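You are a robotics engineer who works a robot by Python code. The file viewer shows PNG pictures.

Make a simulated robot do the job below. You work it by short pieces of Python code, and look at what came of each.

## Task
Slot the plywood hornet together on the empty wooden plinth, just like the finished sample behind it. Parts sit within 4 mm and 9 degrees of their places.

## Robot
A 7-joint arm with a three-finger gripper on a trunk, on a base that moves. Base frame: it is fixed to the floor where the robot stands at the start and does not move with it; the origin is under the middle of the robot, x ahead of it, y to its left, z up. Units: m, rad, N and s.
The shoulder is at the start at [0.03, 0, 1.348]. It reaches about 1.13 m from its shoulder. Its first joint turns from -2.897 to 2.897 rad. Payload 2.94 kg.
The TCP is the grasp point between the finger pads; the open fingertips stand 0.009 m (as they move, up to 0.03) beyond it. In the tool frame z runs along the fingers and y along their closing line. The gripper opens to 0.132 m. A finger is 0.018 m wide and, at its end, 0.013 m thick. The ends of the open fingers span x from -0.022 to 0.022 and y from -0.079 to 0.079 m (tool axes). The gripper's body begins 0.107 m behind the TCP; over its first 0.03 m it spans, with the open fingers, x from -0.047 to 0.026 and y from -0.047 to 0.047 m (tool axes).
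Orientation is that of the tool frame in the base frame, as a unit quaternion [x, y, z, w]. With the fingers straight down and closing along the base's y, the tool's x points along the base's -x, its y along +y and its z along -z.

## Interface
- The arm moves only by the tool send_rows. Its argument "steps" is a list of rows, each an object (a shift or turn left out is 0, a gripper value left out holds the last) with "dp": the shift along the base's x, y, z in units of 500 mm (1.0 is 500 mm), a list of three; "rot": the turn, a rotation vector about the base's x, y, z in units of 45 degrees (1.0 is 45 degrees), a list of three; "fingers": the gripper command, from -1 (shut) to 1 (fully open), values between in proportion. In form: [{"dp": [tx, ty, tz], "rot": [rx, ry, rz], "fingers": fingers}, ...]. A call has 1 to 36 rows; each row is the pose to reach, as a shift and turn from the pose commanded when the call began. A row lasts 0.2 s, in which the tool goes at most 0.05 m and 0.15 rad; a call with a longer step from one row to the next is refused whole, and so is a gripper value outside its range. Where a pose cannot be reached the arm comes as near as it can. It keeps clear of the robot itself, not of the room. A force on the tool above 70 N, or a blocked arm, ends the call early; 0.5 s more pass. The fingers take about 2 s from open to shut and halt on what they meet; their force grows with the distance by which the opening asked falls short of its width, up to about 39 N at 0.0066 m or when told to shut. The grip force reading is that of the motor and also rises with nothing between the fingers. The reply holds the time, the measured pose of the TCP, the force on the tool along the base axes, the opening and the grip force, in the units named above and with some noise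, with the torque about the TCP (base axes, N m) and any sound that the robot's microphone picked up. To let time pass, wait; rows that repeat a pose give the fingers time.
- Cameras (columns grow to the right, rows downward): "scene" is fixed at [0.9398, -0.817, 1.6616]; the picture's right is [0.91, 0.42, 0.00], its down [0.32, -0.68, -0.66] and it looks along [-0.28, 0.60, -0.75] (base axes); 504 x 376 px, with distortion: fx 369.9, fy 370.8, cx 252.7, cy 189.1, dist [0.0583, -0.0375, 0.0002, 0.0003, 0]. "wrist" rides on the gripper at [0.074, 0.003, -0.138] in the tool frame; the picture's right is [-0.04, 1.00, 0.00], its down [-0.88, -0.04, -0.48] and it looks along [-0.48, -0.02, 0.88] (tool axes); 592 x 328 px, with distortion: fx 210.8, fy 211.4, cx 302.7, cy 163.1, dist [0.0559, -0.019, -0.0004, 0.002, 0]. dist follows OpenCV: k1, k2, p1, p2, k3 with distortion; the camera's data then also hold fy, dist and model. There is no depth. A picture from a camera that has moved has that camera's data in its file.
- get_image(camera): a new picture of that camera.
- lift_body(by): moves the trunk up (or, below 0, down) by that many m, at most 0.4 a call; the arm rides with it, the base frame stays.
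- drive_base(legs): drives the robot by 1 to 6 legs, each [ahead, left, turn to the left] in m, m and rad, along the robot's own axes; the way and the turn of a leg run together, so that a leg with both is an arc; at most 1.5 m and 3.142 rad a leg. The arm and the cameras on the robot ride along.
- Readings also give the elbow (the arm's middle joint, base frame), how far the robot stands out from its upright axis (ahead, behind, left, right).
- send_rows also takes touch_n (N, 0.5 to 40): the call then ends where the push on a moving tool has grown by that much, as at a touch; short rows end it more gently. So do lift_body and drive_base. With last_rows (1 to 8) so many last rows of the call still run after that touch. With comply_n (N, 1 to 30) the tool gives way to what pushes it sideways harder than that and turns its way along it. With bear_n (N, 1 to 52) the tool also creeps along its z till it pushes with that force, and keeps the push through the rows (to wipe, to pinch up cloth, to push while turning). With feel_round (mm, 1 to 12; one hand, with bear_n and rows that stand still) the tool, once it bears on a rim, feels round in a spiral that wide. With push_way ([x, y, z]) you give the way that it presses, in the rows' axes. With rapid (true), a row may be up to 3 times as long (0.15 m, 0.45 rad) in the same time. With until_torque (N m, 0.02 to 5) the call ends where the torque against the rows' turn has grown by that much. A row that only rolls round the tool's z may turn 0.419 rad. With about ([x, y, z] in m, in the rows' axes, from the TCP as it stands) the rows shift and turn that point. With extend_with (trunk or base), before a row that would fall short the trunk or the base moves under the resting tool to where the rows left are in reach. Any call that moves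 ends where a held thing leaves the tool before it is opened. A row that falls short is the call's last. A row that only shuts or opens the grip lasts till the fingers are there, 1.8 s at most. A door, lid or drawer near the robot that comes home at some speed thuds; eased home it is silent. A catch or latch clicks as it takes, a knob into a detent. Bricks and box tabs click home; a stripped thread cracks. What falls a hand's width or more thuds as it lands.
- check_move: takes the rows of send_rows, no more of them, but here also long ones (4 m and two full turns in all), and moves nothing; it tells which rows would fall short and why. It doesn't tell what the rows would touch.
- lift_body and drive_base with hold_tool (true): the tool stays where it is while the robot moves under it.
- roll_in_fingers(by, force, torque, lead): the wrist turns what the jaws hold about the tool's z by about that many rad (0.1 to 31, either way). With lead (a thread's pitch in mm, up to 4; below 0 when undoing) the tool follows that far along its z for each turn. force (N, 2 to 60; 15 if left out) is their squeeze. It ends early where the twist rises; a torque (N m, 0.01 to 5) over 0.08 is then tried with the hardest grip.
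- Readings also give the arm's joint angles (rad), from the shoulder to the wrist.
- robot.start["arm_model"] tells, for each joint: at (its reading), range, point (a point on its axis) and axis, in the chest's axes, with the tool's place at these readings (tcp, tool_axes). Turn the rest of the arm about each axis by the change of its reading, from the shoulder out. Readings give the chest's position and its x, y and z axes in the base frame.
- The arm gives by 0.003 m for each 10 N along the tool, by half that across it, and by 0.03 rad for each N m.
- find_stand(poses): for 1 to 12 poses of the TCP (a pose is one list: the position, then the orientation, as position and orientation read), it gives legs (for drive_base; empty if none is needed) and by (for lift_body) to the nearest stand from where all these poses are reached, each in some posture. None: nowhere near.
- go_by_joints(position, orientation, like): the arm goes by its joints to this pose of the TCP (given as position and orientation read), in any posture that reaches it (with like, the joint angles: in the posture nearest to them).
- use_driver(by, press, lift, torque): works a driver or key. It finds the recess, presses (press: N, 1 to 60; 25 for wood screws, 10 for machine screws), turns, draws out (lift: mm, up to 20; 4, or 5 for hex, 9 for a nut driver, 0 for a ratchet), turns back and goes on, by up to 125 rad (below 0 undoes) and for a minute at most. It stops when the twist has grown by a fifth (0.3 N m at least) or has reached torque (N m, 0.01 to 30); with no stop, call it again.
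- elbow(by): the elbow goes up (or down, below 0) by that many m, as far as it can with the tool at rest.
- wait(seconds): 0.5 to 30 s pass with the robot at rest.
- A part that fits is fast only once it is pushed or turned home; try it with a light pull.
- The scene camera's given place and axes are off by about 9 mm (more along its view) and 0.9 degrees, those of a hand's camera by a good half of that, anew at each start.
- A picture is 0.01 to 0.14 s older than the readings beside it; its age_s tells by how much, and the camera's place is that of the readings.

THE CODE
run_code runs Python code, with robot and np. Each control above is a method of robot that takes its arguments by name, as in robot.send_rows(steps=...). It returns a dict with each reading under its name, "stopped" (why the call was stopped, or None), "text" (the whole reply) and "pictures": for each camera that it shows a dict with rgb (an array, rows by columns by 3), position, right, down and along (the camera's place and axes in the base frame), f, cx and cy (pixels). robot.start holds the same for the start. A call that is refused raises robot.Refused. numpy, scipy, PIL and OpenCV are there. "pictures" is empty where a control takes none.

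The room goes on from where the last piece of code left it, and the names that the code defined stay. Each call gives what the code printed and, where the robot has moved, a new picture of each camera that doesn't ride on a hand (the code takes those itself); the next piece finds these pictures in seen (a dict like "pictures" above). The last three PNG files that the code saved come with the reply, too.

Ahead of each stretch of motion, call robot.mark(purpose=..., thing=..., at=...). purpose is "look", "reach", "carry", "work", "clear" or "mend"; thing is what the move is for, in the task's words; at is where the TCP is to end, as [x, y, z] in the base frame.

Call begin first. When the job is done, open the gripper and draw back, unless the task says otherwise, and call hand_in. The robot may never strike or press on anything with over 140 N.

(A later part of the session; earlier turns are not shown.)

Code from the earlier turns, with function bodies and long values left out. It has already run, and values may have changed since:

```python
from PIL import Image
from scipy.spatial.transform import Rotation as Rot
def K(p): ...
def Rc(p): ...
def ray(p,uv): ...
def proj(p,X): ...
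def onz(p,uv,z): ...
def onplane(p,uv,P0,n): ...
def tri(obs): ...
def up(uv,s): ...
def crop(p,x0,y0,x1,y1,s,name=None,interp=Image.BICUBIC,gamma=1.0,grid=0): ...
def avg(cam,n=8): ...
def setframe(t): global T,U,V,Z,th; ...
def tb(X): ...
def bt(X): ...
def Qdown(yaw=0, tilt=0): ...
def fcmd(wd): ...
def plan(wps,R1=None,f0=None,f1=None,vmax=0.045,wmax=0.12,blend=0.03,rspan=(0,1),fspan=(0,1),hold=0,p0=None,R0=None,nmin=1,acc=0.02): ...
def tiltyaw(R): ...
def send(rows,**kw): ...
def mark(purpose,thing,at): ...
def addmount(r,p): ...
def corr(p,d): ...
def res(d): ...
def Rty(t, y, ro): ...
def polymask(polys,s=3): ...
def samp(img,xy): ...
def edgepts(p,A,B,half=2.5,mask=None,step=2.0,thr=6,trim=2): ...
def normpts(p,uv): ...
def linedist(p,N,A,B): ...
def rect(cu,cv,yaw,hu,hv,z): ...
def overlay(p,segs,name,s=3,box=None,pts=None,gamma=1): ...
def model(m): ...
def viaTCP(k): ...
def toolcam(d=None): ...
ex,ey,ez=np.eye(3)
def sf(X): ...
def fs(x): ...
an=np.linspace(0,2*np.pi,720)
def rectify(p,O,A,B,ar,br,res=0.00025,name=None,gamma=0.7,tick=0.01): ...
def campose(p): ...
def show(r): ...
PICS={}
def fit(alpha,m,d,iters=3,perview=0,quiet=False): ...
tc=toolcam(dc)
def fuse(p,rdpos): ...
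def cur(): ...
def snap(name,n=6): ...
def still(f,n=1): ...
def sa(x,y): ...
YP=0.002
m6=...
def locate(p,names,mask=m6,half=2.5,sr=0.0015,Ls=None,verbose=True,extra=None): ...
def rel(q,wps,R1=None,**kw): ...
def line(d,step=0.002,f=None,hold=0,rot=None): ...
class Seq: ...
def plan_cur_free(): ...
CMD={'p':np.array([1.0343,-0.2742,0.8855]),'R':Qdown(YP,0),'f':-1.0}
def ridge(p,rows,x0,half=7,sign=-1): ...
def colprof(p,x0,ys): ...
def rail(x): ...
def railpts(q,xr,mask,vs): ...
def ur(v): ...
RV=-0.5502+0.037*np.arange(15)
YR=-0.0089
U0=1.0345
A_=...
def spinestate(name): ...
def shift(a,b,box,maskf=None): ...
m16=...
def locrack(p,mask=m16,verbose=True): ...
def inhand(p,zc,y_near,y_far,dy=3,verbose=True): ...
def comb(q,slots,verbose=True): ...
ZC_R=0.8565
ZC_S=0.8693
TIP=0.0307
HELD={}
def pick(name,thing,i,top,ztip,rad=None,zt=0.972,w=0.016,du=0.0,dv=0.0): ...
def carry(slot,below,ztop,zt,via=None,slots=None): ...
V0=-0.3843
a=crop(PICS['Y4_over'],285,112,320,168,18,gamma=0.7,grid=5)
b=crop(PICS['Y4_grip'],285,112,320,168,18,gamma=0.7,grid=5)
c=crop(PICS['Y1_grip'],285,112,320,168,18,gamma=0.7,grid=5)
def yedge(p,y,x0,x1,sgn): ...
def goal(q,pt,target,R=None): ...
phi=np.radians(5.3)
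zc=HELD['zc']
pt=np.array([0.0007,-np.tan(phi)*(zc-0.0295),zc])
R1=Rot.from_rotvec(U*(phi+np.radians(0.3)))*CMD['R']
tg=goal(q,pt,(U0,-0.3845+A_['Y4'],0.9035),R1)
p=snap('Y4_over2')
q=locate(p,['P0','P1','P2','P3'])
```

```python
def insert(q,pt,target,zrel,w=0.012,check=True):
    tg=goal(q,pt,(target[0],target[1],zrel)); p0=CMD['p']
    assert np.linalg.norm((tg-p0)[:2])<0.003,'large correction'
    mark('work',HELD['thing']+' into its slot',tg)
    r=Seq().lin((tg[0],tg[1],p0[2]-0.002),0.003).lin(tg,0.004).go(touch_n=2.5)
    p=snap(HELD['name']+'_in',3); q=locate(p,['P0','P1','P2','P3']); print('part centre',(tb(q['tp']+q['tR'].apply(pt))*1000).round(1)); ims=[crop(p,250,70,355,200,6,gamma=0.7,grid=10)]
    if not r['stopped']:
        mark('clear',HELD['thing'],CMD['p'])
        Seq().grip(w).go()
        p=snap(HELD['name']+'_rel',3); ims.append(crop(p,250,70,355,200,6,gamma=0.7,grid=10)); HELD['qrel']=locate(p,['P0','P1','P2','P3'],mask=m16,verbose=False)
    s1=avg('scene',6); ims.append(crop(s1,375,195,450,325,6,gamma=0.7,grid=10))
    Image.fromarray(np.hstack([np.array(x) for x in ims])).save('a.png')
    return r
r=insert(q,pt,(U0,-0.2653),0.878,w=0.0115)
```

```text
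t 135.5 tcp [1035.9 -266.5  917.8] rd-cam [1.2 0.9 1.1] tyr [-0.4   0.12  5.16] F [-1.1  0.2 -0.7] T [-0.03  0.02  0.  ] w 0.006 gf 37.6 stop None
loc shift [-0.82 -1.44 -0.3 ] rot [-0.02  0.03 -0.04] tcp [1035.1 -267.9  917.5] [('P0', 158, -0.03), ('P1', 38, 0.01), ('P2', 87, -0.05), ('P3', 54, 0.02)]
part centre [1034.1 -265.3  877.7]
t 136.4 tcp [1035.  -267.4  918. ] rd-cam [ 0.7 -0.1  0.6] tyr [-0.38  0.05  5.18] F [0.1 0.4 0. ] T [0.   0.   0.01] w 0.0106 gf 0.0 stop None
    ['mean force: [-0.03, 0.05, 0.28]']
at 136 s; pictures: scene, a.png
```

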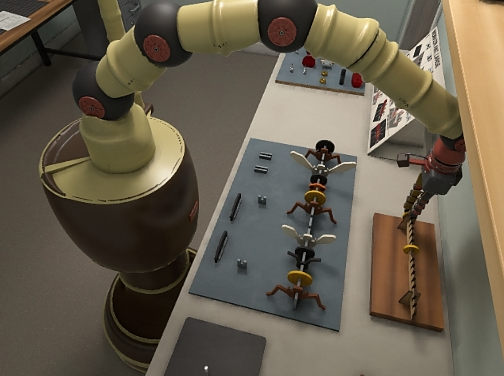

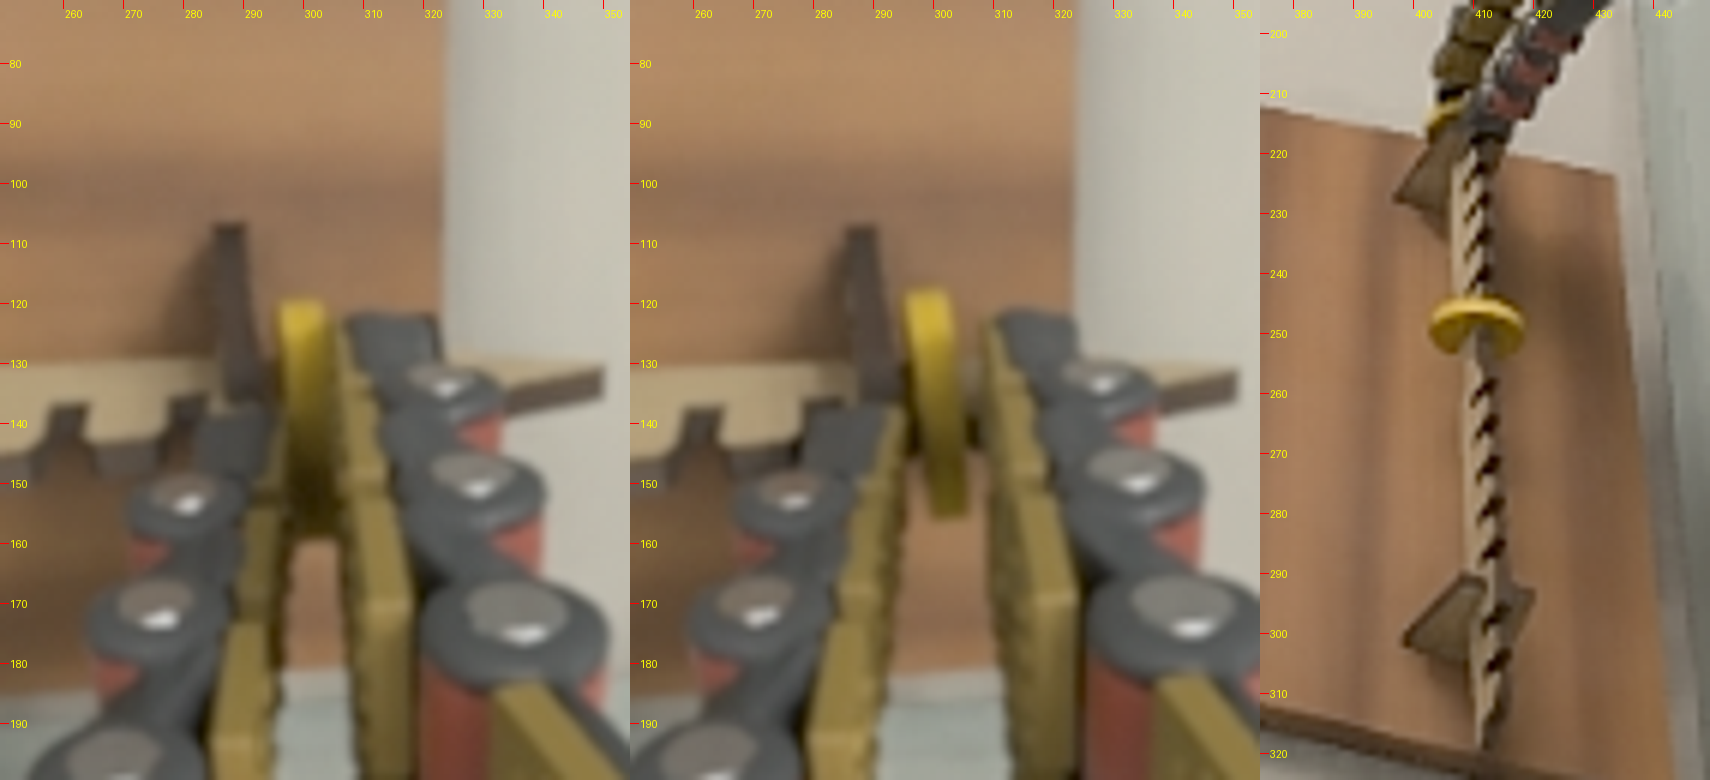

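```python
def plate_y(p,rows,zs,x0=301.6,half=8):
    """sideways offset of an edge-on plate in the tool frame"""
    out=[]
    for y,z in zip(rows,zs):
        rg=ridge(p,[y-0.7,y,y+0.7],lambda yy:x0,half=half); c=rg[:,0].mean(); out.append((c,rg[:,2].mean(),onplane(tc,(c,y),[0,0,z],ez)[0,1]))
    return np.array(out)
def pick(name,thing,i,top,ztip,rad=None,zt=0.972,w=0.018,du=0.0,rows=None,via=None):
    bias=0.002*(RV[i]+0.36)/0.26
    tg=np.array((ur(RV[i])+0.0005+du,RV[i]-bias,ztip+TIP)); near=np.array((tg[0],tg[1],top+TIP+0.004))
    mark('reach',thing,tg); p0=CMD['p']
    Seq().path([(p0[0],p0[1],zt-0.005)]+(via or [])+[(tg[0]+0.015,tg[1],zt+0.005),near+[0,0,0.015]],Qdown(YR,0),w=w,blend=[0.03]+[0.04]*(1+len(via or [])),rspan=(0.15,0.9),fspan=(0.2,0.8)).go()
    Seq().path([near],acc=0.008).go()
    p=snap(name+'_pre',4); q=locrack(p,m16); a=crop(p,260,80,345,200,7,gamma=0.7,grid=10); zc=tb(q['tp'])[2]-ZC_R
    if rad:
        uv=proj(tc,np.array([q['rail'][0],0,zc])+np.c_[rad*np.cos(an),0*an,rad*np.sin(an)]); py=plate_y(p,[uv[:,1].min()+3,uv[:,1].max()-3],[zc-0.002,zc-0.015])
    else:
        uv=proj(tc,np.array([[q['rail'][0]+dx,0,tb(q['tp'])[2]-z] for dx,z in rows])); py=plate_y(p,uv[:,1],[tb(q['tp'])[2]-z for dx,z in rows])
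    dv=py[:,2].mean(); dm=RV[i]-tb(q['tp'])[1]; print('plate',py.round(4).tolist(),'offset seen %.2f, by the map %.2f'%(dv*1000,dm*1000))
    if abs(dv-dm)>0.0012 or np.any(np.abs(py[:,1]-6.5)>2.5): dv=dm; print('   using the map')
    tg=CMD['p']+[np.clip(-q['rail'][0]+du,-0.002,0.002),dv,tg[2]-tb(q['tp'])[2]]
    r=Seq().path([tg],acc=0.006,w=0.013).go()
    assert np.linalg.norm(r['ft_force'])<4,'force at the grasp'
    r=Seq().grip(0).go()
    p=snap(name+'_grip'); q=locrack(p,m6); b=crop(p,260,80,345,200,7,gamma=0.7,grid=10)
    zc=tb(q['tp'])[2]-ZC_R; HELD.update(name=name,thing=thing,zc=zc,x=q['rail'][0],ims=[a,b],xt=None,rad=rad)
    if rad:
        c=np.array([q['rail'][0],0,zc]); uv=proj(tc,c+np.c_[rad*np.cos(an),0*an,rad*np.sin(an)]); HELD['xt']=inhand(p,zc,uv[:,1].min(),uv[:,1].max())[0]; HELD['ynear']=uv[:,1].min()
    assert 0.0054<r['grip_width']<0.0068,'grip width'
def lean(name):
    p=PICS[name]; rad=HELD['rad']; zc=HELD['zc']
    py=plate_y(p,[HELD['ynear']+2.5],[zc+0.1*rad]); phi=np.arctan(-py[0,2]/(zc+0.1*rad-0.0295)); print('near rim',py.round(4),'lean deg %.1f'%np.degrees(phi)); return phi
pick('B3','medium black disc',10,0.8805,0.8685,rad=0.024)
carry('B3',0.024,0.8873,0.985,slots=['B1','Y2','B2','L3','HW'])
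lean('B3_grip'); lean('B3_over')
```

```text
t 139.5 tcp [ 782.9 -182.5  930. ] rd-cam [ 1.7 -0.1  0.7] tyr [-0.11 -0.33 -0.26] F [0.1 0.7 0.8] T [-0.02 -0.04 -0.01] w 0.0181 gf 0.0 stop None
t 140.6 tcp [ 783.7 -181.9  915.2] rd-cam [0.4 0.1 0.4] tyr [ 0.   -0.36 -0.31] F [-0.  -0.7  0. ] T [ 0.03 -0.01  0.03] w 0.0181 gf 0.1 stop None
loc shift [-0.54 -0.23 -1.14] rot [ 0.03  0.02 -0.03] tcp [ 783.2 -182.1  914.1] [('T1', 64, 0.01), ('T2', 126, -0.01), ('T3', 12, -0.01)]
rail pts 96 offset mm -0.26 slope deg -0.03 rail top in tool [ 0.4  0.2 48.3]
plate [[303.8833, 6.7667, 0.0025], [302.15, 1.3, -0.0007]] offset seen 0.90, by the map 1.94
   using the map
t 141.6 tcp [ 783.7 -178.3  900.6] rd-cam [1.3 0.9 0.9] tyr [-0.32 -0.34 -0.42] F [0.4 0.5 0.8] T [-0.03  0.02  0.  ] w 0.013 gf 0.0 stop None
t 142.3 tcp [ 784.1 -178.6  901. ] rd-cam [1.4 0.9 0.9] tyr [-0.37 -0.34 -0.47] F [ 0.4 -0.1 -0.6] T [ 0.    0.   -0.01] w 0.006 gf 34.9 stop None
    ['mean force: [-0.01, 0.14, 0.15]']
loc shift [ 0.04 -0.77 -0.58] rot [ 0.02 -0.02 -0.01] tcp [ 784.1 -179.4  900.4] [('T1', 68, 0.02), ('T2', 129, -0.0)]
rail pts 92 offset mm -0.06 slope deg -0.04 rail top in tool [ 0.9  0.3 34.7]
tangents 110.1 164.9 centre x 1.18 radius 24.8
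t 145.6 tcp [1034.7 -282.1  968.9] rd-cam [ 1.1  1.3 -0.2] tyr [-0.41  0.1  -0.14] F [-0.3 -0.3 -0.2] T [-0.   -0.01 -0.03] w 0.006 gf 38.1 stop None
t 146.4 tcp [1036.  -282.2  960.4] rd-cam [1.3 0.4 0.1] tyr [-0.48  0.1  -0.26] F [-0.2  0.4 -1. ] T [ 0.06 -0.02  0.  ] w 0.006 gf 38.2 stop None
loc shift [ 0.3  -1.22 -1.25] rot [-0.   -0.01  0.  ] tcp [1036.3 -283.4  959.1] [('P0', 130, -0.01), ('P1', 46, -0.03), ('P2', 61, 0.0), ('P3', 54, -0.01)]
slots [(29, -0.0), (47, -0.1), (65, -0.1), (-25, 0.45), (-43, 0.8)]
V0 -0.38450000000000006
part centre [1034.9 -283.7  910.2] slot v -283.0 located-cmd [ 0.2 -0.4 -0.1]
near rim [[300.2      7.0667  -0.0008]] lean deg 2.9
near rim [[301.9      9.8      0.0007]] lean deg -2.2
at 146 s; pictures: scene, b.png, c.png
```

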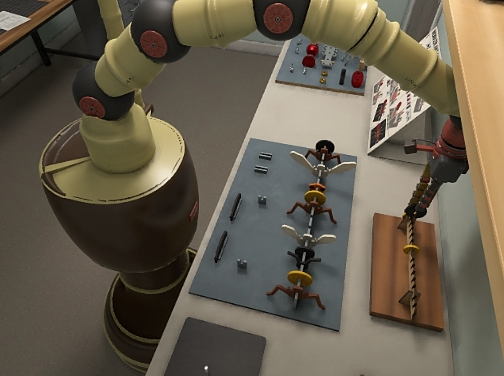

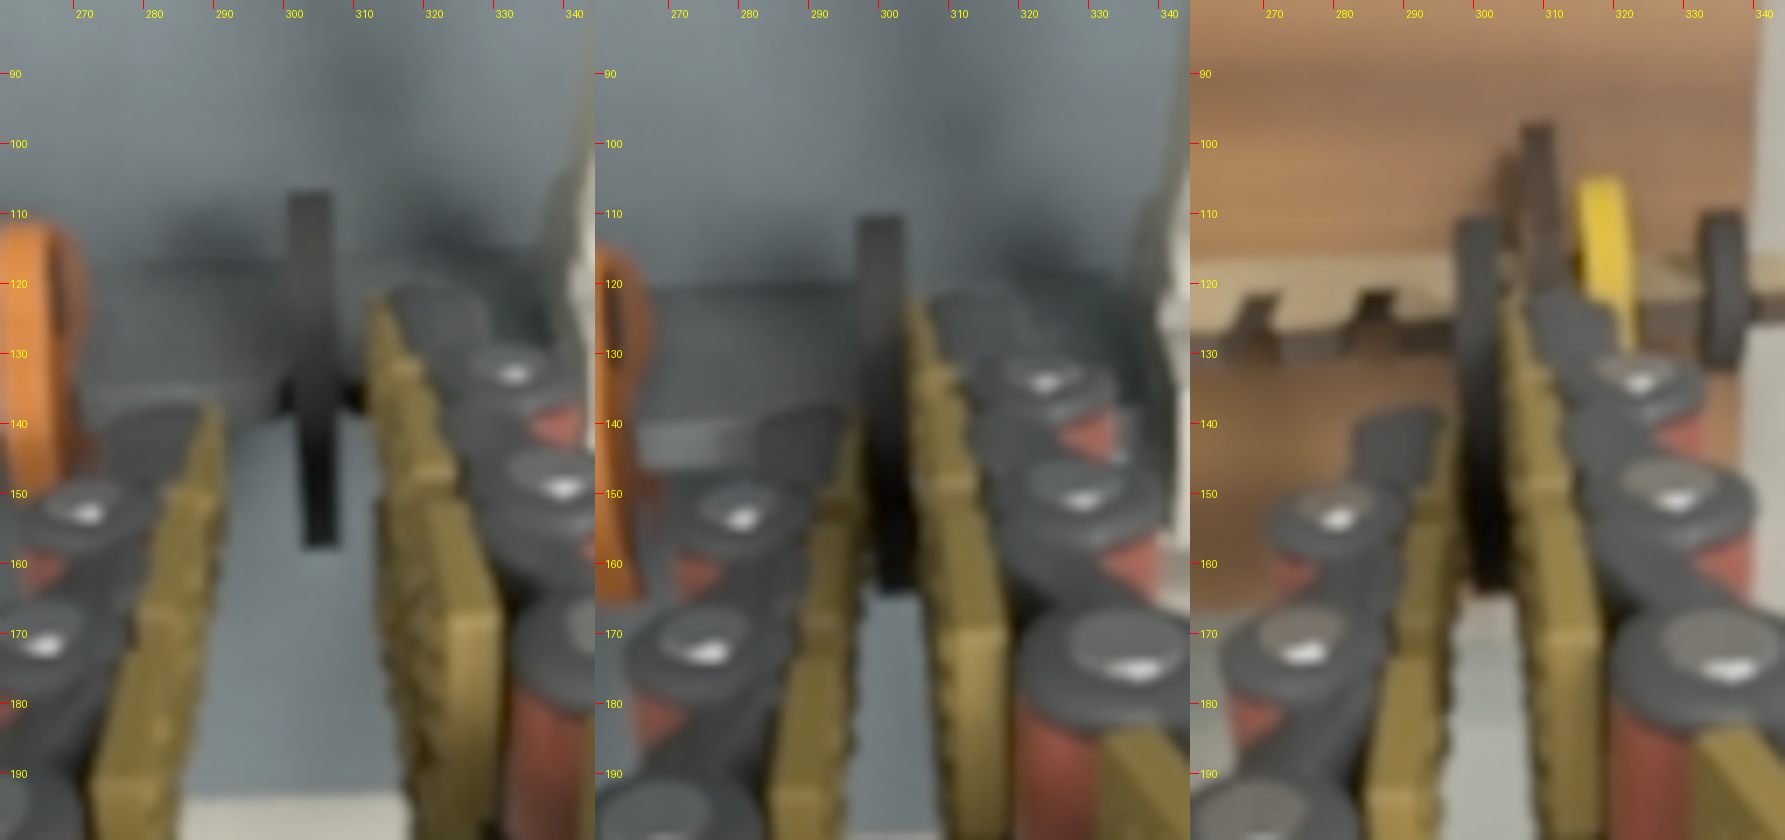

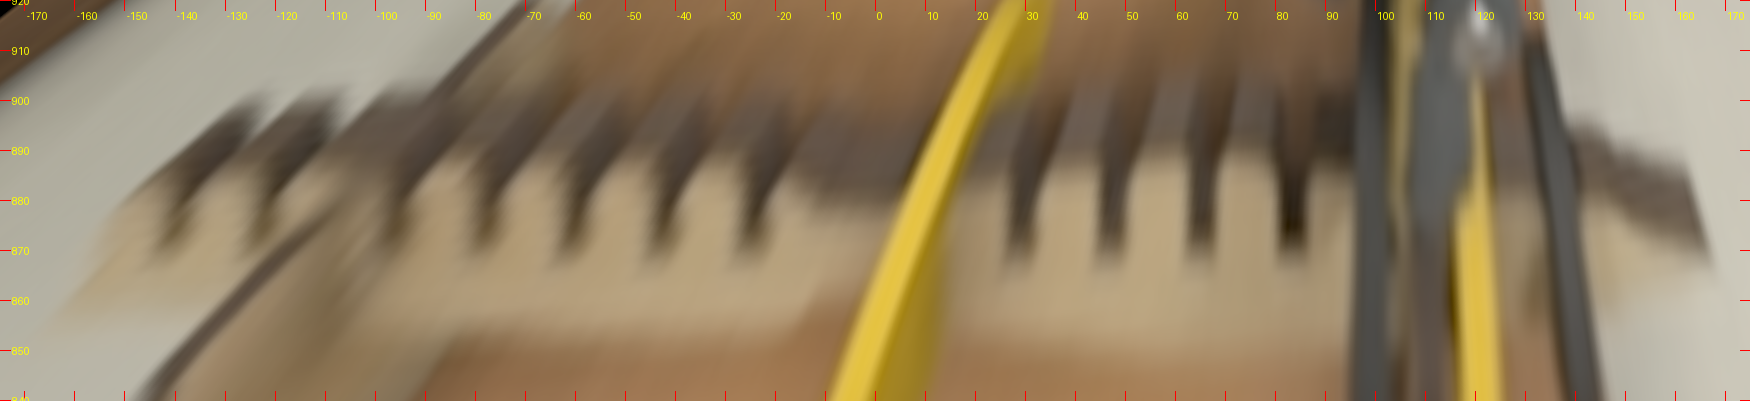

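```python
def plate_y(p,rows,zs,x0=301.6,half=9):
    out=[]
    for y,z in zip(rows,zs):
        xs=np.arange(x0-half,x0+half,0.1); pr=np.mean([samp(p['rgbf'],np.c_[xs,xs*0+y+k]) for k in (-0.7,0,0.7)],0)
        G=pr[10:]-pr[:-10]; g=np.linalg.norm(G,axis=1); xx=xs[5:-5]; we=0.006/((z+0.139)*1.08)*211
        best=max(((np.sqrt(g[i]*g[j]) if G[i]@G[j]<0 else 0),i,j) for i in range(len(g)) for j in range(i+int((we-1.3)*10),min(len(g),i+int((we+1.5)*10))))
        _,i,j=best; c=(xx[i]+xx[j])/2; out.append((c,xx[j]-xx[i],onplane(tc,(c,y),[0,0,z],ez)[0,1]))
    return np.array(out)
def ptof(name):
    phi=lean(name); x=HELD['x'] if HELD['xt'] is None else (HELD['x']+HELD['xt'])/2
    return np.array([x,-np.tan(phi)*(HELD['zc']-0.0295),HELD['zc']])
print(plate_y(PICS['B3_pre'],[110,155],[0.056,0.043]))
pt=ptof('B3_over'); print(pt)
r=insert(HELD['q'],pt,(U0,-0.38455+A_['B3']),0.8755)
```

```text
[[303.8      6.6      0.0024]
 [305.4      5.2      0.0024]]
near rim [[302.15     7.7      0.0009]] lean deg -3.0
[0.001  0.0008 0.0439]
t 149.0 tcp [1035.6 -282.1  921.4] rd-cam [0.7 0.9 0.6] tyr [-0.37  0.2  -0.13] F [ 0.2  0.7 -0.9] T [-0.01  0.01  0.  ] w 0.006 gf 37.6 stop None
loc shift [-0.86 -1.64 -1.08] rot [-0.03  0.02 -0.08] tcp [1034.7 -283.7  920.3] [('P0', 152, -0.03), ('P1', 47, 0.0), ('P2', 68, -0.06), ('P3', 62, 0.02)]
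part centre [1033.4 -283.1  876.4]
t 149.7 tcp [1035.  -281.5  921.2] rd-cam [0.6 1.2 0.1] tyr [-0.44  0.2  -0.18] F [-0.5  0.1  0. ] T [-0.01  0.    0.  ] w 0.0121 gf 0.1 stop None
    ['mean force: [0.12, 0.37, -0.08]']
at 150 s; pictures: scene, a.png
```

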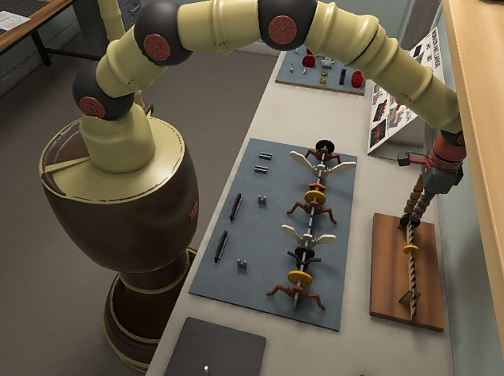

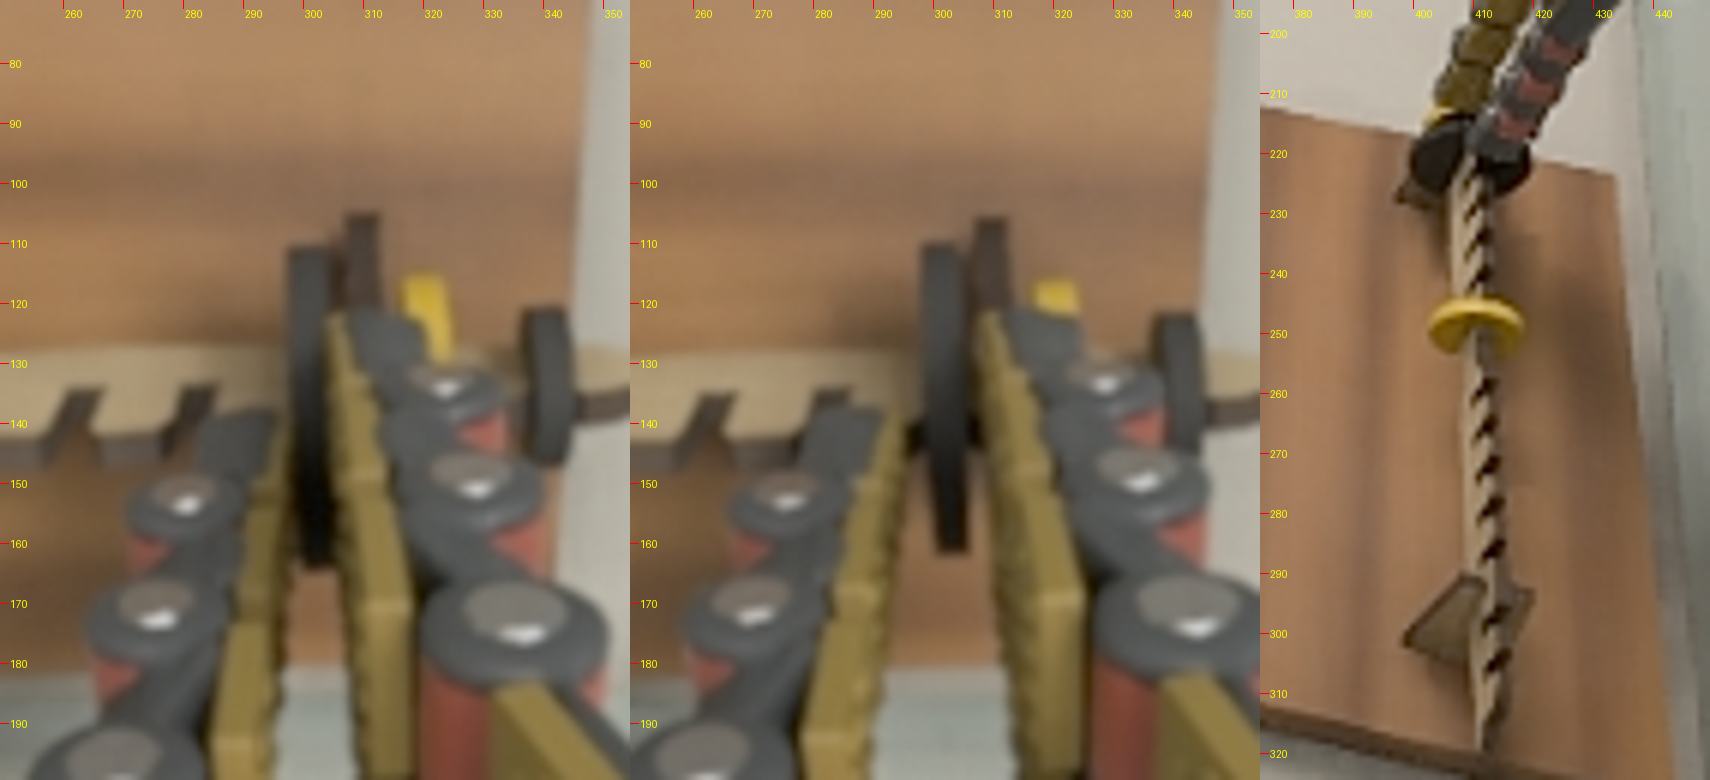

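```python
def seat(name,rad):
    q=HELD['qrel']; zc=tb(q['tp'])[2]-ZC_S; c=q['tR'].inv().apply(bt((U0,tb(q['tp'])[1],ZC_S))-q['tp']); uv=proj(tc,c+np.c_[rad*np.cos(an),0*an,rad*np.sin(an)])
    print('seated tangents would be %.1f %.1f'%(uv[:,1].min(),uv[:,1].max())); inhand(PICS[name+'_rel'],zc,uv[:,1].min(),uv[:,1].max())
seat('B3',0.0248)
pick('B1','second medium black disc',3,0.8813,0.8685,rad=0.0248)
carry('B1',0.025,0.8873,0.98,slots=['Y2','B2','L3','HW','L2'])
pt=ptof('B1_over')
```

```text
seated tangents would be 110.1 162.9
tangents 109.7 162.1 centre x -0.09 radius 24.6
t 153.4 tcp [ 779.7 -436.4  930.8] rd-cam [0.7 1.2 0.9] tyr [-0.16 -0.29 -0.24] F [-0.4  0.8 -0.4] T [-0.03 -0.02  0.01] w 0.0178 gf 0.1 stop None
t 154.2 tcp [ 780.1 -439.2  916.3] rd-cam [0.9 1.1 0.4] tyr [-0.16 -0.23 -0.26] F [0.2 0.7 0.4] T [0.01 0.01 0.01] w 0.0178 gf 0.1 stop None
loc shift [-0.83 -0.64 -0.2 ] rot [ 0.02  0.   -0.06] tcp [ 779.3 -439.8  916.1] [('T2', 128, -0.01), ('T3', 83, -0.0)]
rail pts 62 offset mm -0.20 slope deg -0.11 rail top in tool [-1.4  0.2 50.4]
plate [[301.8, 6.4, 0.0005], [303.5, 5.6, 0.0005]] offset seen 0.53, by the map 0.63
t 155.4 tcp [ 781.3 -436.8  899.5] rd-cam [0.9 0.2 0. ] tyr [-0.18 -0.34 -0.2 ] F [ 0.  -0.3 -0.7] T [-0.   -0.01  0.01] w 0.0132 gf 0.0 stop None
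t 156.4 tcp [ 781.4 -437.3  899.2] rd-cam [ 0.9  0.2 -0. ] tyr [-0.23 -0.35 -0.25] F [ 0.3 -0.9 -0.1] T [-0.03  0.03 -0.02] w 0.0062 gf 37.3 stop None
    ['mean force: [0.22, -0.51, -0.14]']
loc shift [-1.43 -0.95 -0.46] rot [-0.03  0.03  0.02] tcp [ 779.9 -438.3  898.8] [('T2', 127, -0.01), ('T3', 68, 0.02)]
rail pts 57 offset mm -0.55 slope deg -0.03 rail top in tool [-0.4  0.2 33. ]
tangents 111.6 166.8 centre x 0.20 radius 24.9
t 159.3 tcp [1032.  -354.   966.7] rd-cam [1.5 0.9 0.6] tyr [-0.43  0.14 -0.36] F [-0.1  0.4 -0.6] T [-0.02 -0.01  0.01] w 0.0062 gf 37.4 stop None
t 160.1 tcp [1034.2 -353.8  958.7] rd-cam [ 1.   0.7 -0.1] tyr [-0.3   0.22 -0.45] F [ 0.1 -0.5 -0.1] T [0.01 0.04 0.  ] w 0.0062 gf 38.0 stop None
loc shift [-0.31 -0.78 -0.04] rot [-0.    0.02 -0.08] tcp [1033.9 -354.6  958.7] [('P0', 131, -0.05), ('P1', 58, 0.02), ('P2', 50, -0.06), ('P3', 60, 0.03)]
slots [(65, 0.1), (-25, 0.2), (-43, 0.35), (-61, 0.45)]
V0 -0.38422500000000004
part centre [1033.8 -354.9  911.4] slot v -355.0 located-cmd [-0.8  0.4  0.1]
near rim [[300.15     6.7     -0.0009]] lean deg 3.4
at 160 s; pictures: scene, b.png, c.png
```

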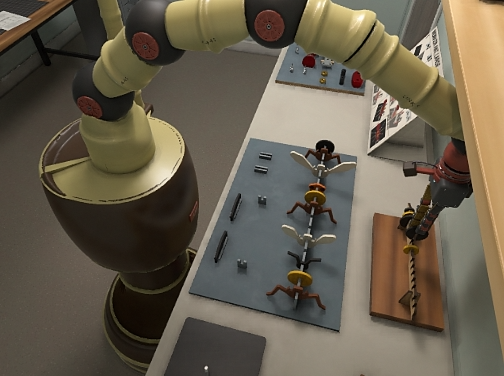

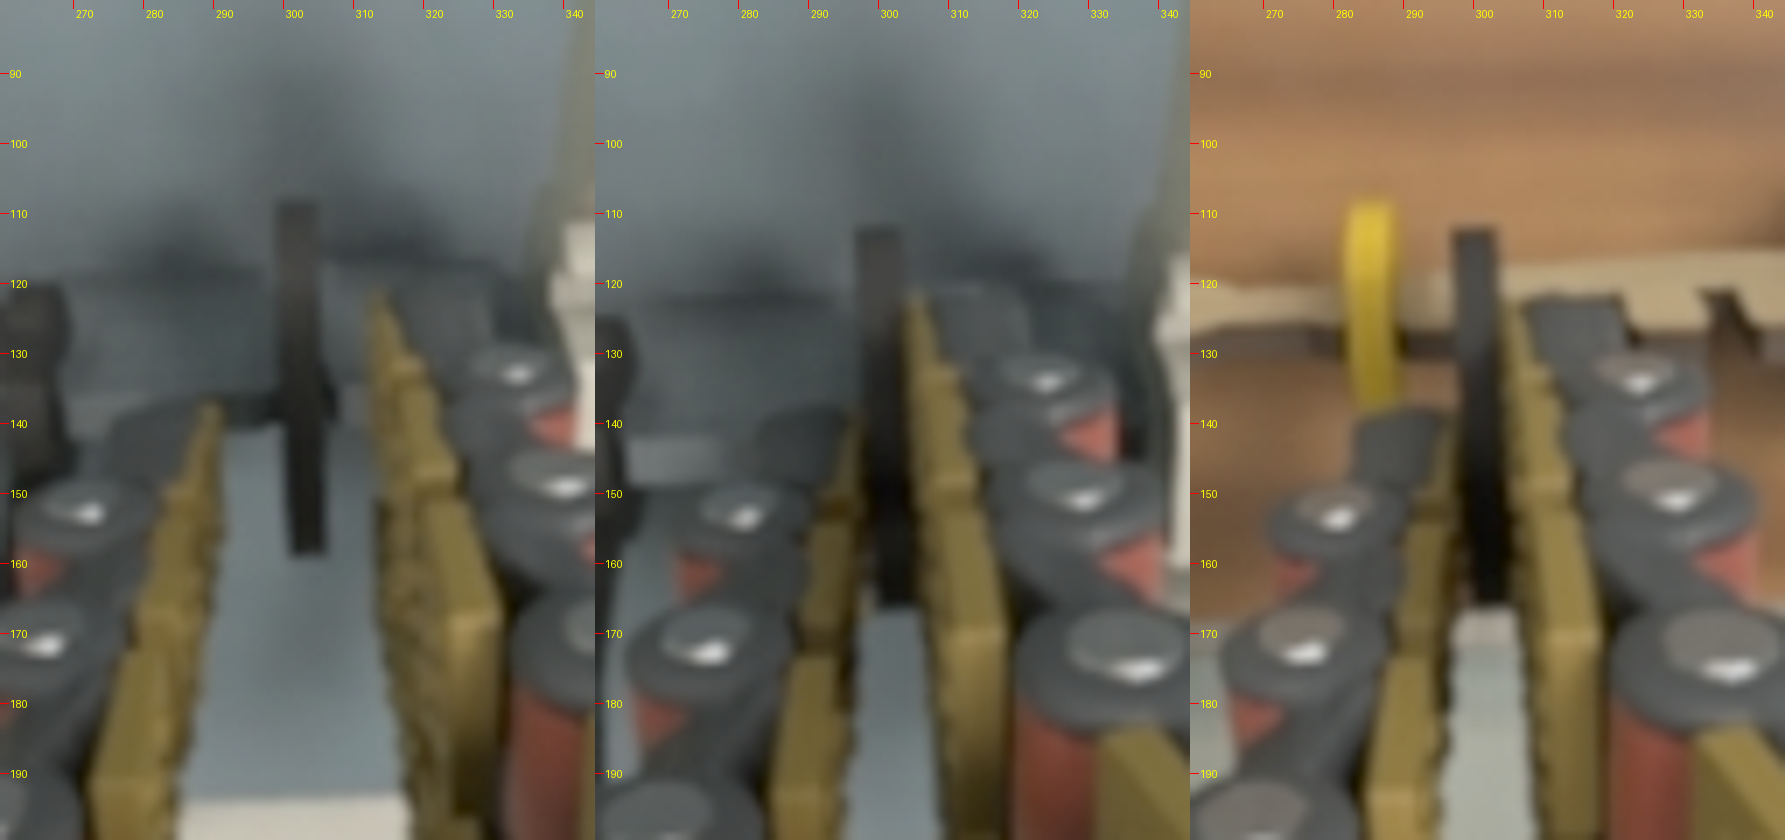

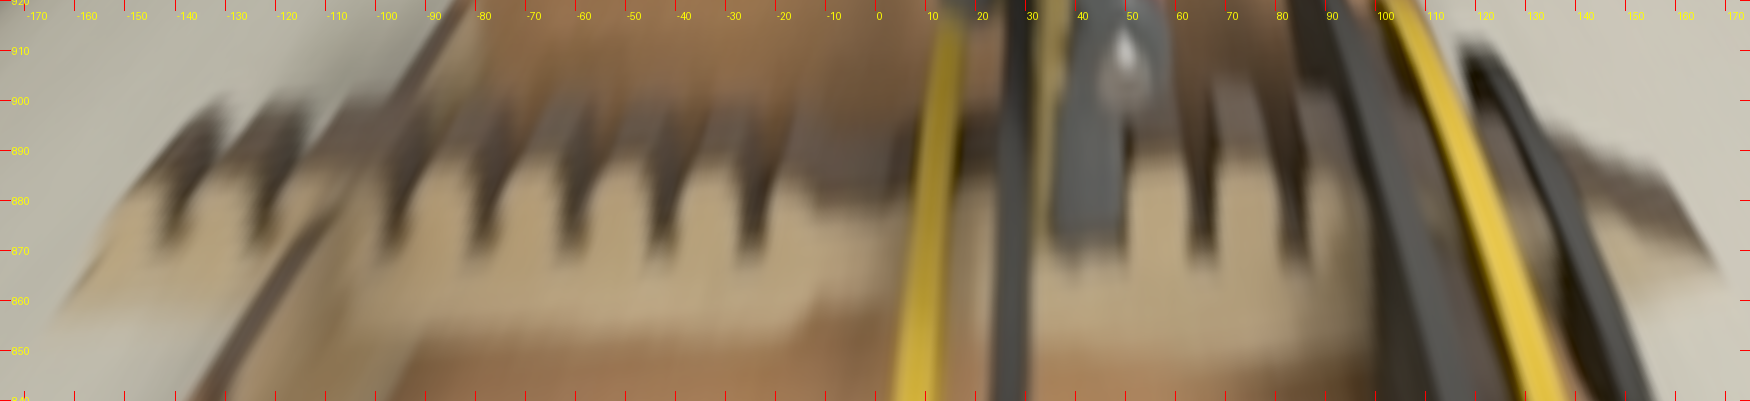

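```python
r=insert(HELD['q'],pt,(U0,-0.3843+A_['B1']),0.8768); assert not r['stopped']
seat('B1',0.0248)
import inspect
DV=-0.0008
def pick(name,thing,i,top,ztip,rad=None,zt=0.972,w=0.018,du=0.0,rows=None,via=None):
    bias=0.0008*(RV[i]+0.36)/0.26
    tg=np.array((ur(RV[i])+0.0005+du,RV[i]-bias,ztip+TIP)); near=np.array((tg[0],tg[1],top+TIP+0.004))
    mark('reach',thing,tg); p0=CMD['p']
    Seq().path([(p0[0],p0[1],zt-0.005)]+(via or [])+[(tg[0]+0.015,tg[1],zt+0.005),near+[0,0,0.015]],Qdown(YR,0),w=w,blend=[0.03]+[0.04]*(1+len(via or [])),rspan=(0.15,0.9),fspan=(0.2,0.8)).go()
    Seq().path([near],acc=0.008).go()
    p=snap(name+'_pre',4); q=locrack(p,m16); a=crop(p,260,80,345,200,7,gamma=0.7,grid=10); zc=tb(q['tp'])[2]-ZC_R
    if rad:
        uv=proj(tc,np.array([q['rail'][0],0,zc])+np.c_[rad*np.cos(an),0*an,rad*np.sin(an)]); py=plate_y(p,[uv[:,1].min()+3,uv[:,1].max()-3],[zc-0.002,zc-0.015])
    else:
        uv=proj(tc,np.array([[q['rail'][0]+dx,0,tb(q['tp'])[2]-z] for dx,z in rows])); py=plate_y(p,uv[:,1],[tb(q['tp'])[2]-z for dx,z in rows])
    dv=py[:,2].mean(); dm=RV[i]-tb(q['tp'])[1]; print('plate',py.round(4).tolist(),'offset seen %.2f, by the map %.2f'%(dv*1000,dm*1000))
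    if abs(dv-dm)>0.0012 or np.any(np.abs(py[:,1]-6.5)>2.5): dv=dm; print('   using the map')
    tg=CMD['p']+[np.clip(-q['rail'][0]+du,-0.002,0.002),dv+DV,tg[2]-tb(q['tp'])[2]]
    r=Seq().path([tg],acc=0.006,w=0.013).go()
    assert np.linalg.norm(r['ft_force'])<4,'force at the grasp'
    r=Seq().grip(0).go()
    p=snap(name+'_grip'); q=locrack(p,m6); b=crop(p,260,80,345,200,7,gamma=0.7,grid=10)
    zc=tb(q['tp'])[2]-ZC_R; HELD.update(name=name,thing=thing,zc=zc,x=q['rail'][0],ims=[a,b],xt=None,rad=rad)
    if rad:
        c=np.array([q['rail'][0],0,zc]); uv=proj(tc,c+np.c_[rad*np.cos(an),0*an,rad*np.sin(an)]); HELD['xt']=inhand(p,zc,uv[:,1].min(),uv[:,1].max())[0]; HELD['ynear']=uv[:,1].min()
    assert 0.0054<r['grip_width']<0.0068,'grip width'
pick('Y2','large yellow disc',1,0.8865,0.874,rad=0.030)
carry('Y2',0.030,0.8941,0.995,via=[(0.93,-0.40,0.995)],slots=['B2','Y3','L3','HW','L2'])
pt=ptof('Y2_over')
```

```text
t 163.3 tcp [1035.7 -353.7  920.8] rd-cam [0.9 0.4 1.1] tyr [-0.31  0.17 -0.33] F [-0.9 -0.3 -0.5] T [0.03 0.   0.05] w 0.0062 gf 37.6 stop None
loc shift [-0.52 -0.67 -0.76] rot [-0.02  0.02 -0.03] tcp [1035.2 -354.4  920. ] [('P0', 154, -0.03), ('P1', 56, 0.04), ('P2', 55, -0.1), ('P3', 67, 0.03)]
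part centre [1035.1 -355.4  877.8]
t 164.5 tcp [1034.5 -354.   921.8] rd-cam [0.9 1.7 1. ] tyr [-0.49  0.08 -0.49] F [-0.3 -0.4  0. ] T [0.02 0.03 0.01] w 0.0121 gf 0.1 stop None
    ['mean force: [0.0, 0.03, 0.17]']
seated tangents would be 109.5 162.5
tangents 109.4 161.7 centre x 0.47 radius 24.4
t 167.5 tcp [ 778.8 -510.2  937.6] rd-cam [0.6 0.8 0.5] tyr [-0.37 -0.19 -0.24] F [-0.5  0.1 -0.5] T [ 0.   -0.03 -0.01] w 0.018 gf 0.2 stop None
t 168.5 tcp [ 781.2 -513.2  923.4] rd-cam [2.2 0.4 0.5] tyr [-0.47 -0.3  -0.2 ] F [0.6 0.7 0.5] T [ 0.04 -0.03 -0.02] w 0.018 gf 0.1 stop None
loc shift [-1.48 -0.63 -0.84] rot [-0.03  0.01 -0.01] tcp [ 779.7 -513.8  922.6] [('T2', 101, -0.02), ('T3', 69, 0.06)]
rail pts 64 offset mm -0.08 slope deg 0.00 rail top in tool [-0.8  0.2 56.8]
plate [[301.45, 6.7, 0.0004], [303.2, 5.8, 0.0001]] offset seen 0.25, by the map 0.60
t 169.5 tcp [ 781.7 -513.2  905.4] rd-cam [1.2 0.6 0.7] tyr [-0.1  -0.22 -0.05] F [ 0.4 -0.1  0.1] T [0.   0.   0.03] w 0.013 gf 0.0 stop None
t 170.6 tcp [ 781.4 -513.2  905.2] rd-cam [1.2 0.6 0.7] tyr [-0.14 -0.22 -0.  ] F [0.  0.  0.2] T [ 0.02  0.03 -0.03] w 0.0059 gf 37.5 stop None
    ['mean force: [0.1, 0.17, 0.16]']
loc shift [-0.81 -1.27 -0.18] rot [-0.01 -0.   -0.05] tcp [ 780.6 -514.5  905. ] [('T2', 94, -0.01), ('T3', 81, 0.08)]
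rail pts 64 offset mm -0.25 slope deg -0.02 rail top in tool [ 0.6  0.  39.3]
tangents 103.3 167.7 centre x 1.11 radius 29.6
t 174.2 tcp [1034.8 -338.2  986. ] rd-cam [1.8 0.1 0.4] tyr [-0.31  0.21 -0.54] F [ 0.5 -1.1  0.1] T [0.01 0.01 0.02] w 0.0059 gf 38.0 stop None
t 175.0 tcp [1034.5 -337.6  976.4] rd-cam [1.  1.3 0.4] tyr [-0.28  0.15 -0.62] F [0.3 0.8 0.7] T [ 0.    0.01 -0.01] w 0.0059 gf 38.4 stop None
loc shift [-0.56 -0.   -0.58] rot [ 0.01  0.01 -0.05] tcp [1034.  -337.6  975.8] [('P0', 122, -0.02), ('P1', 50, 0.02), ('P2', 47, -0.05), ('P3', 56, 0.01)]
slots [(65, 0.3), (83, 0.35), (-25, 0.4), (-43, 0.65), (-61, 0.5)]
V0 -0.38410000000000005
part centre [1032.8 -338.1  922.2] slot v -337.0 located-cmd [-1.9 -0.6 -0.9]
near rim [[301.       7.2      0.0001]] lean deg -0.2
at 175 s; pictures: scene, a.png, b.png, c.png
```

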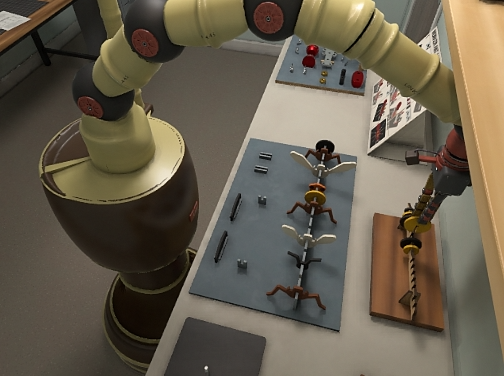

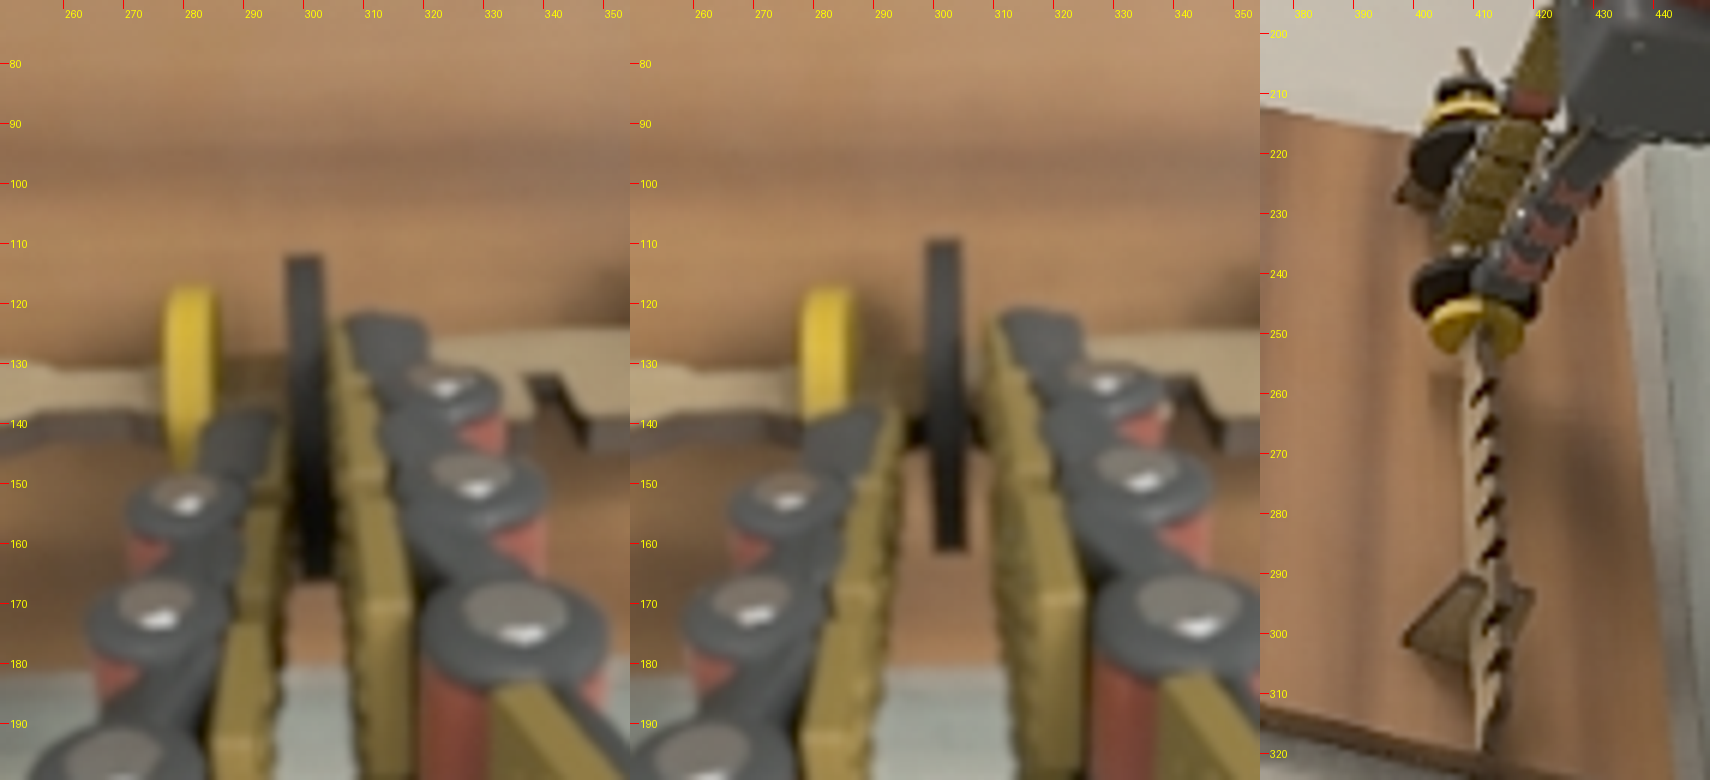

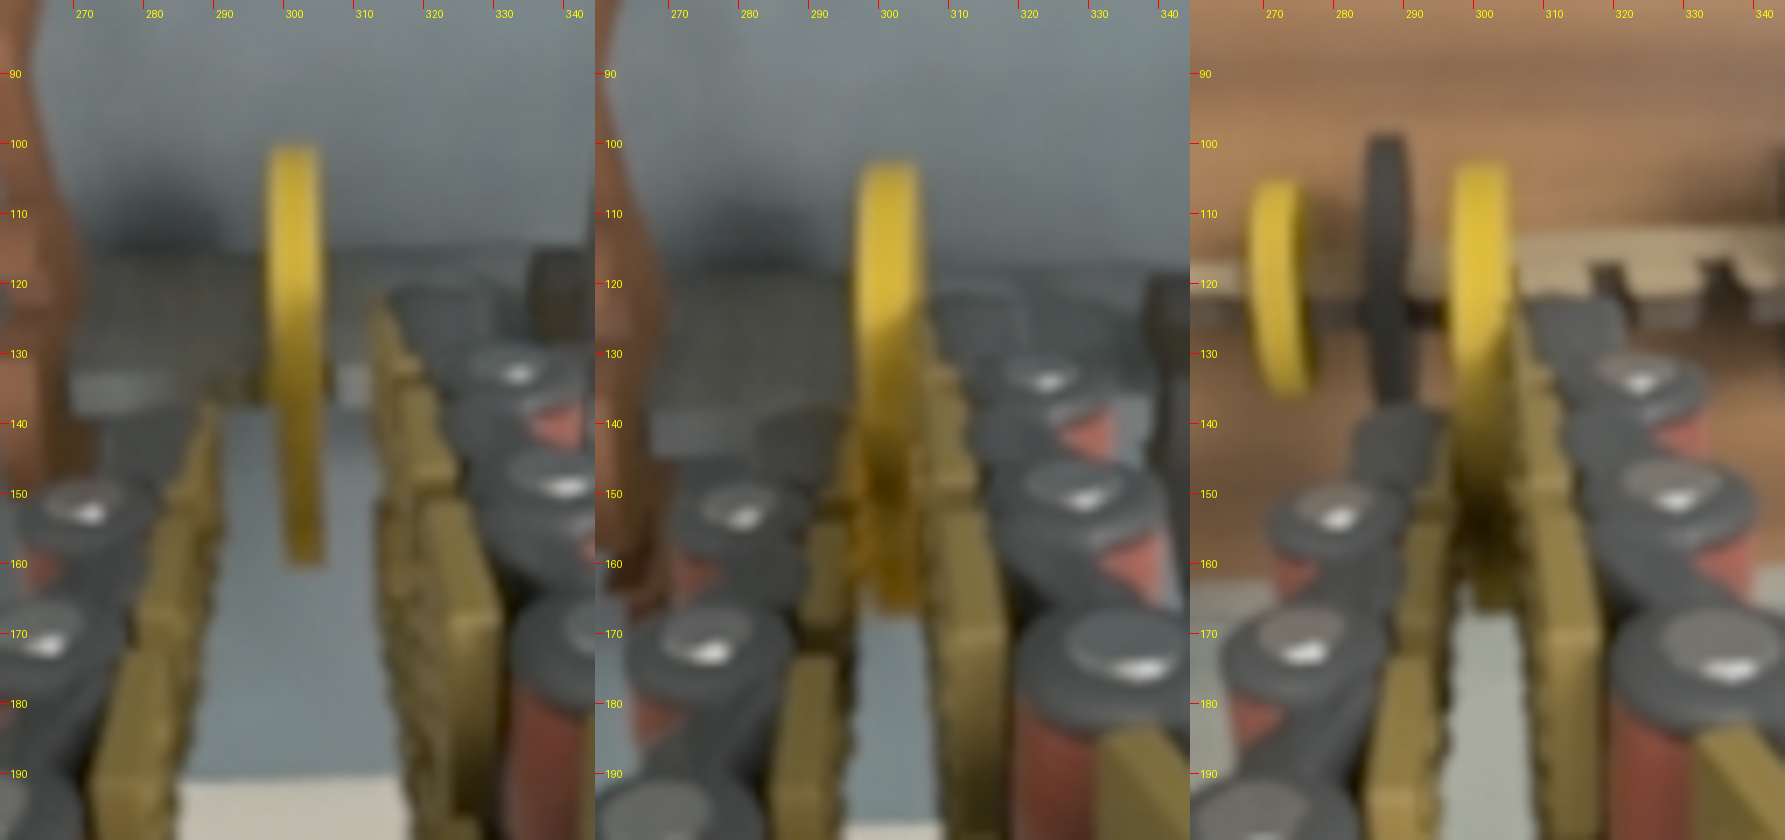

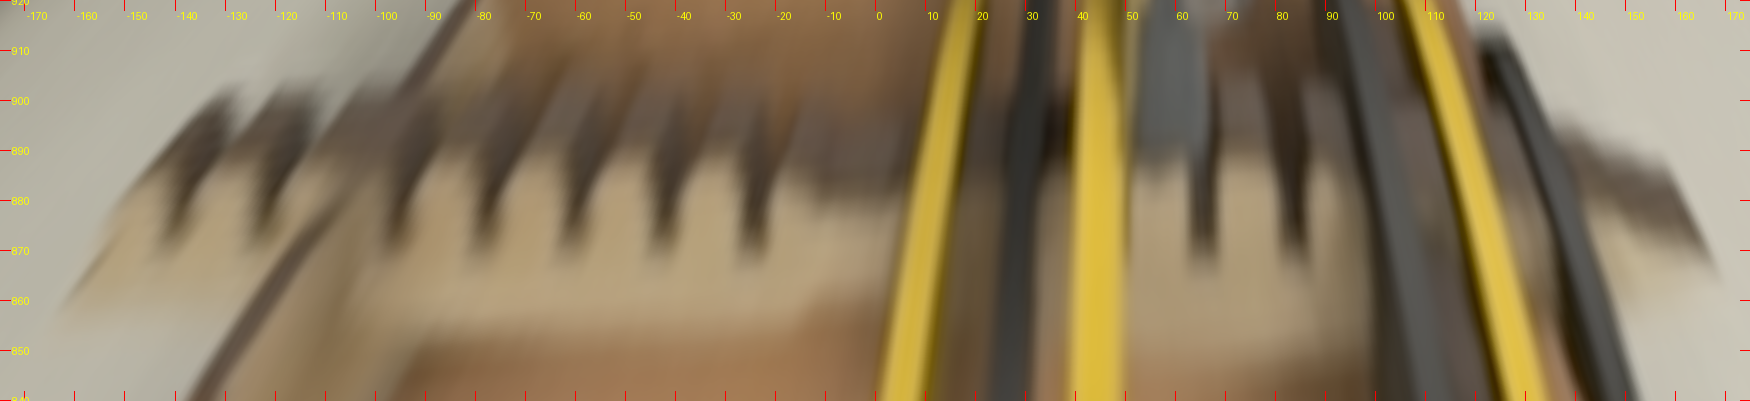

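```python
V0=-0.3842
r=insert(HELD['q'],pt,(U0-0.0002,V0+A_['Y2']),0.8773); assert not r['stopped']
seat('Y2',0.0298)
pick('Y3','second large yellow disc',8,0.8865,0.874,rad=0.030)
carry('Y3',0.030,0.8941,0.99,slots=['L3','HW','L2','B2'])
pt=ptof('Y3_over')
```

```text
t 178.3 tcp [1036.7 -335.3  926.7] rd-cam [1.2 0.4 0.8] tyr [-0.28  0.16 -0.46] F [-0.1 -0.1 -0.3] T [ 0.    0.02 -0.02] w 0.0059 gf 37.7 stop None
loc shift [-0.09 -0.56 -0.74] rot [-0.02  0.01 -0.05] tcp [1036.6 -335.9  926. ] [('P0', 150, -0.03), ('P1', 61, 0.02), ('P2', 56, -0.07), ('P3', 59, 0.01)]
part centre [1035.5 -336.2  877.5]
t 179.4 tcp [1037.4 -333.9  927.2] rd-cam [1.3 0.9 0.8] tyr [-0.24  0.05 -0.57] F [-0.3 -0.1 -0.3] T [-0.02 -0.01  0.01] w 0.0118 gf 0.3 stop None
    ['mean force: [-0.03, 0.04, -0.11]']
seated tangents would be 100.0 162.8
tangents 100.3 162.7 centre x 2.00 radius 29.6
t 181.9 tcp [ 781.7 -253.2  936.5] rd-cam [1.6 0.7 0. ] tyr [-0.28 -0.29 -0.44] F [-0.1 -1.   0.6] T [ 0.01 -0.    0.02] w 0.018 gf 0.1 stop None
t 182.8 tcp [ 782.4 -254.7  920.4] rd-cam [1.  1.2 0.9] tyr [-0.26 -0.3  -0.5 ] F [-0.6 -0.4  0.8] T [ 0.02 -0.    0.02] w 0.018 gf 0.1 stop None
loc shift [-0.04 -1.   -0.35] rot [ 0.03  0.02 -0.11] tcp [ 782.4 -255.7  920. ] [('T1', 70, -0.0), ('T2', 123, -0.01), ('T3', 44, -0.0)]
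rail pts 128 offset mm -0.37 slope deg -0.05 rail top in tool [ 0.1  0.4 54.3]
plate [[302.75, 6.9, 0.0017], [304.55, 5.7, 0.0014]] offset seen 1.56, by the map 1.52
t 183.9 tcp [ 784.  -252.7  906.5] rd-cam [0.9 1.1 0.3] tyr [ 0.07 -0.35 -0.42] F [0.1 0.1 0.2] T [-0.04  0.02 -0.01] w 0.013 gf 0.0 stop None
t 185.0 tcp [ 782.8 -252.4  905.5] rd-cam [0.7 0.2 0.9] tyr [-0.23 -0.35 -0.05] F [ 0.5 -0.9  0. ] T [-0.01  0.01  0.  ] w 0.0059 gf 38.5 stop None
    ['mean force: [-0.08, 0.14, 0.13]']
loc shift [-0.55 -1.57 -0.37] rot [-0.01 -0.02 -0.07] tcp [ 782.3 -254.   905.1] [('T1', 68, -0.01), ('T2', 130, -0.01), ('T3', 30, 0.01)]
rail pts 118 offset mm -0.07 slope deg -0.04 rail top in tool [-0.2  0.  39.3]
tangents 104.8 168.9 centre x -0.20 radius 29.6
t 187.7 tcp [1032.8 -300.6  985.5] rd-cam [1.2 0.4 0.8] tyr [-0.42  0.21 -0.43] F [ 0.2 -1.1  0.2] T [-0.01  0.01  0.03] w 0.0059 gf 37.9 stop None
t 188.6 tcp [1033.4 -300.6  978.6] rd-cam [1.7 1.2 0.4] tyr [-0.44  0.13 -0.34] F [-0.1  0.2  0.2] T [-0.01 -0.02  0.02] w 0.0059 gf 38.2 stop None
loc shift [ 0.35 -1.08 -0.86] rot [-0.01 -0.   -0.04] tcp [1033.8 -301.7  977.7] [('P0', 121, -0.03), ('P1', 45, -0.01), ('P2', 50, -0.06), ('P3', 51, 0.01)]
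slots [(-25, 0.3), (-43, 0.45), (-61, 1.15), (65, -0.6)]
V0 -0.38412500000000005
part centre [1033.6 -302.   924.1] slot v -300.9 located-cmd [-1.2 -0.8  1. ]
near rim [[300.05     7.3     -0.0008]] lean deg 2.1
at 189 s; pictures: scene, a.png, b.png, c.png
```

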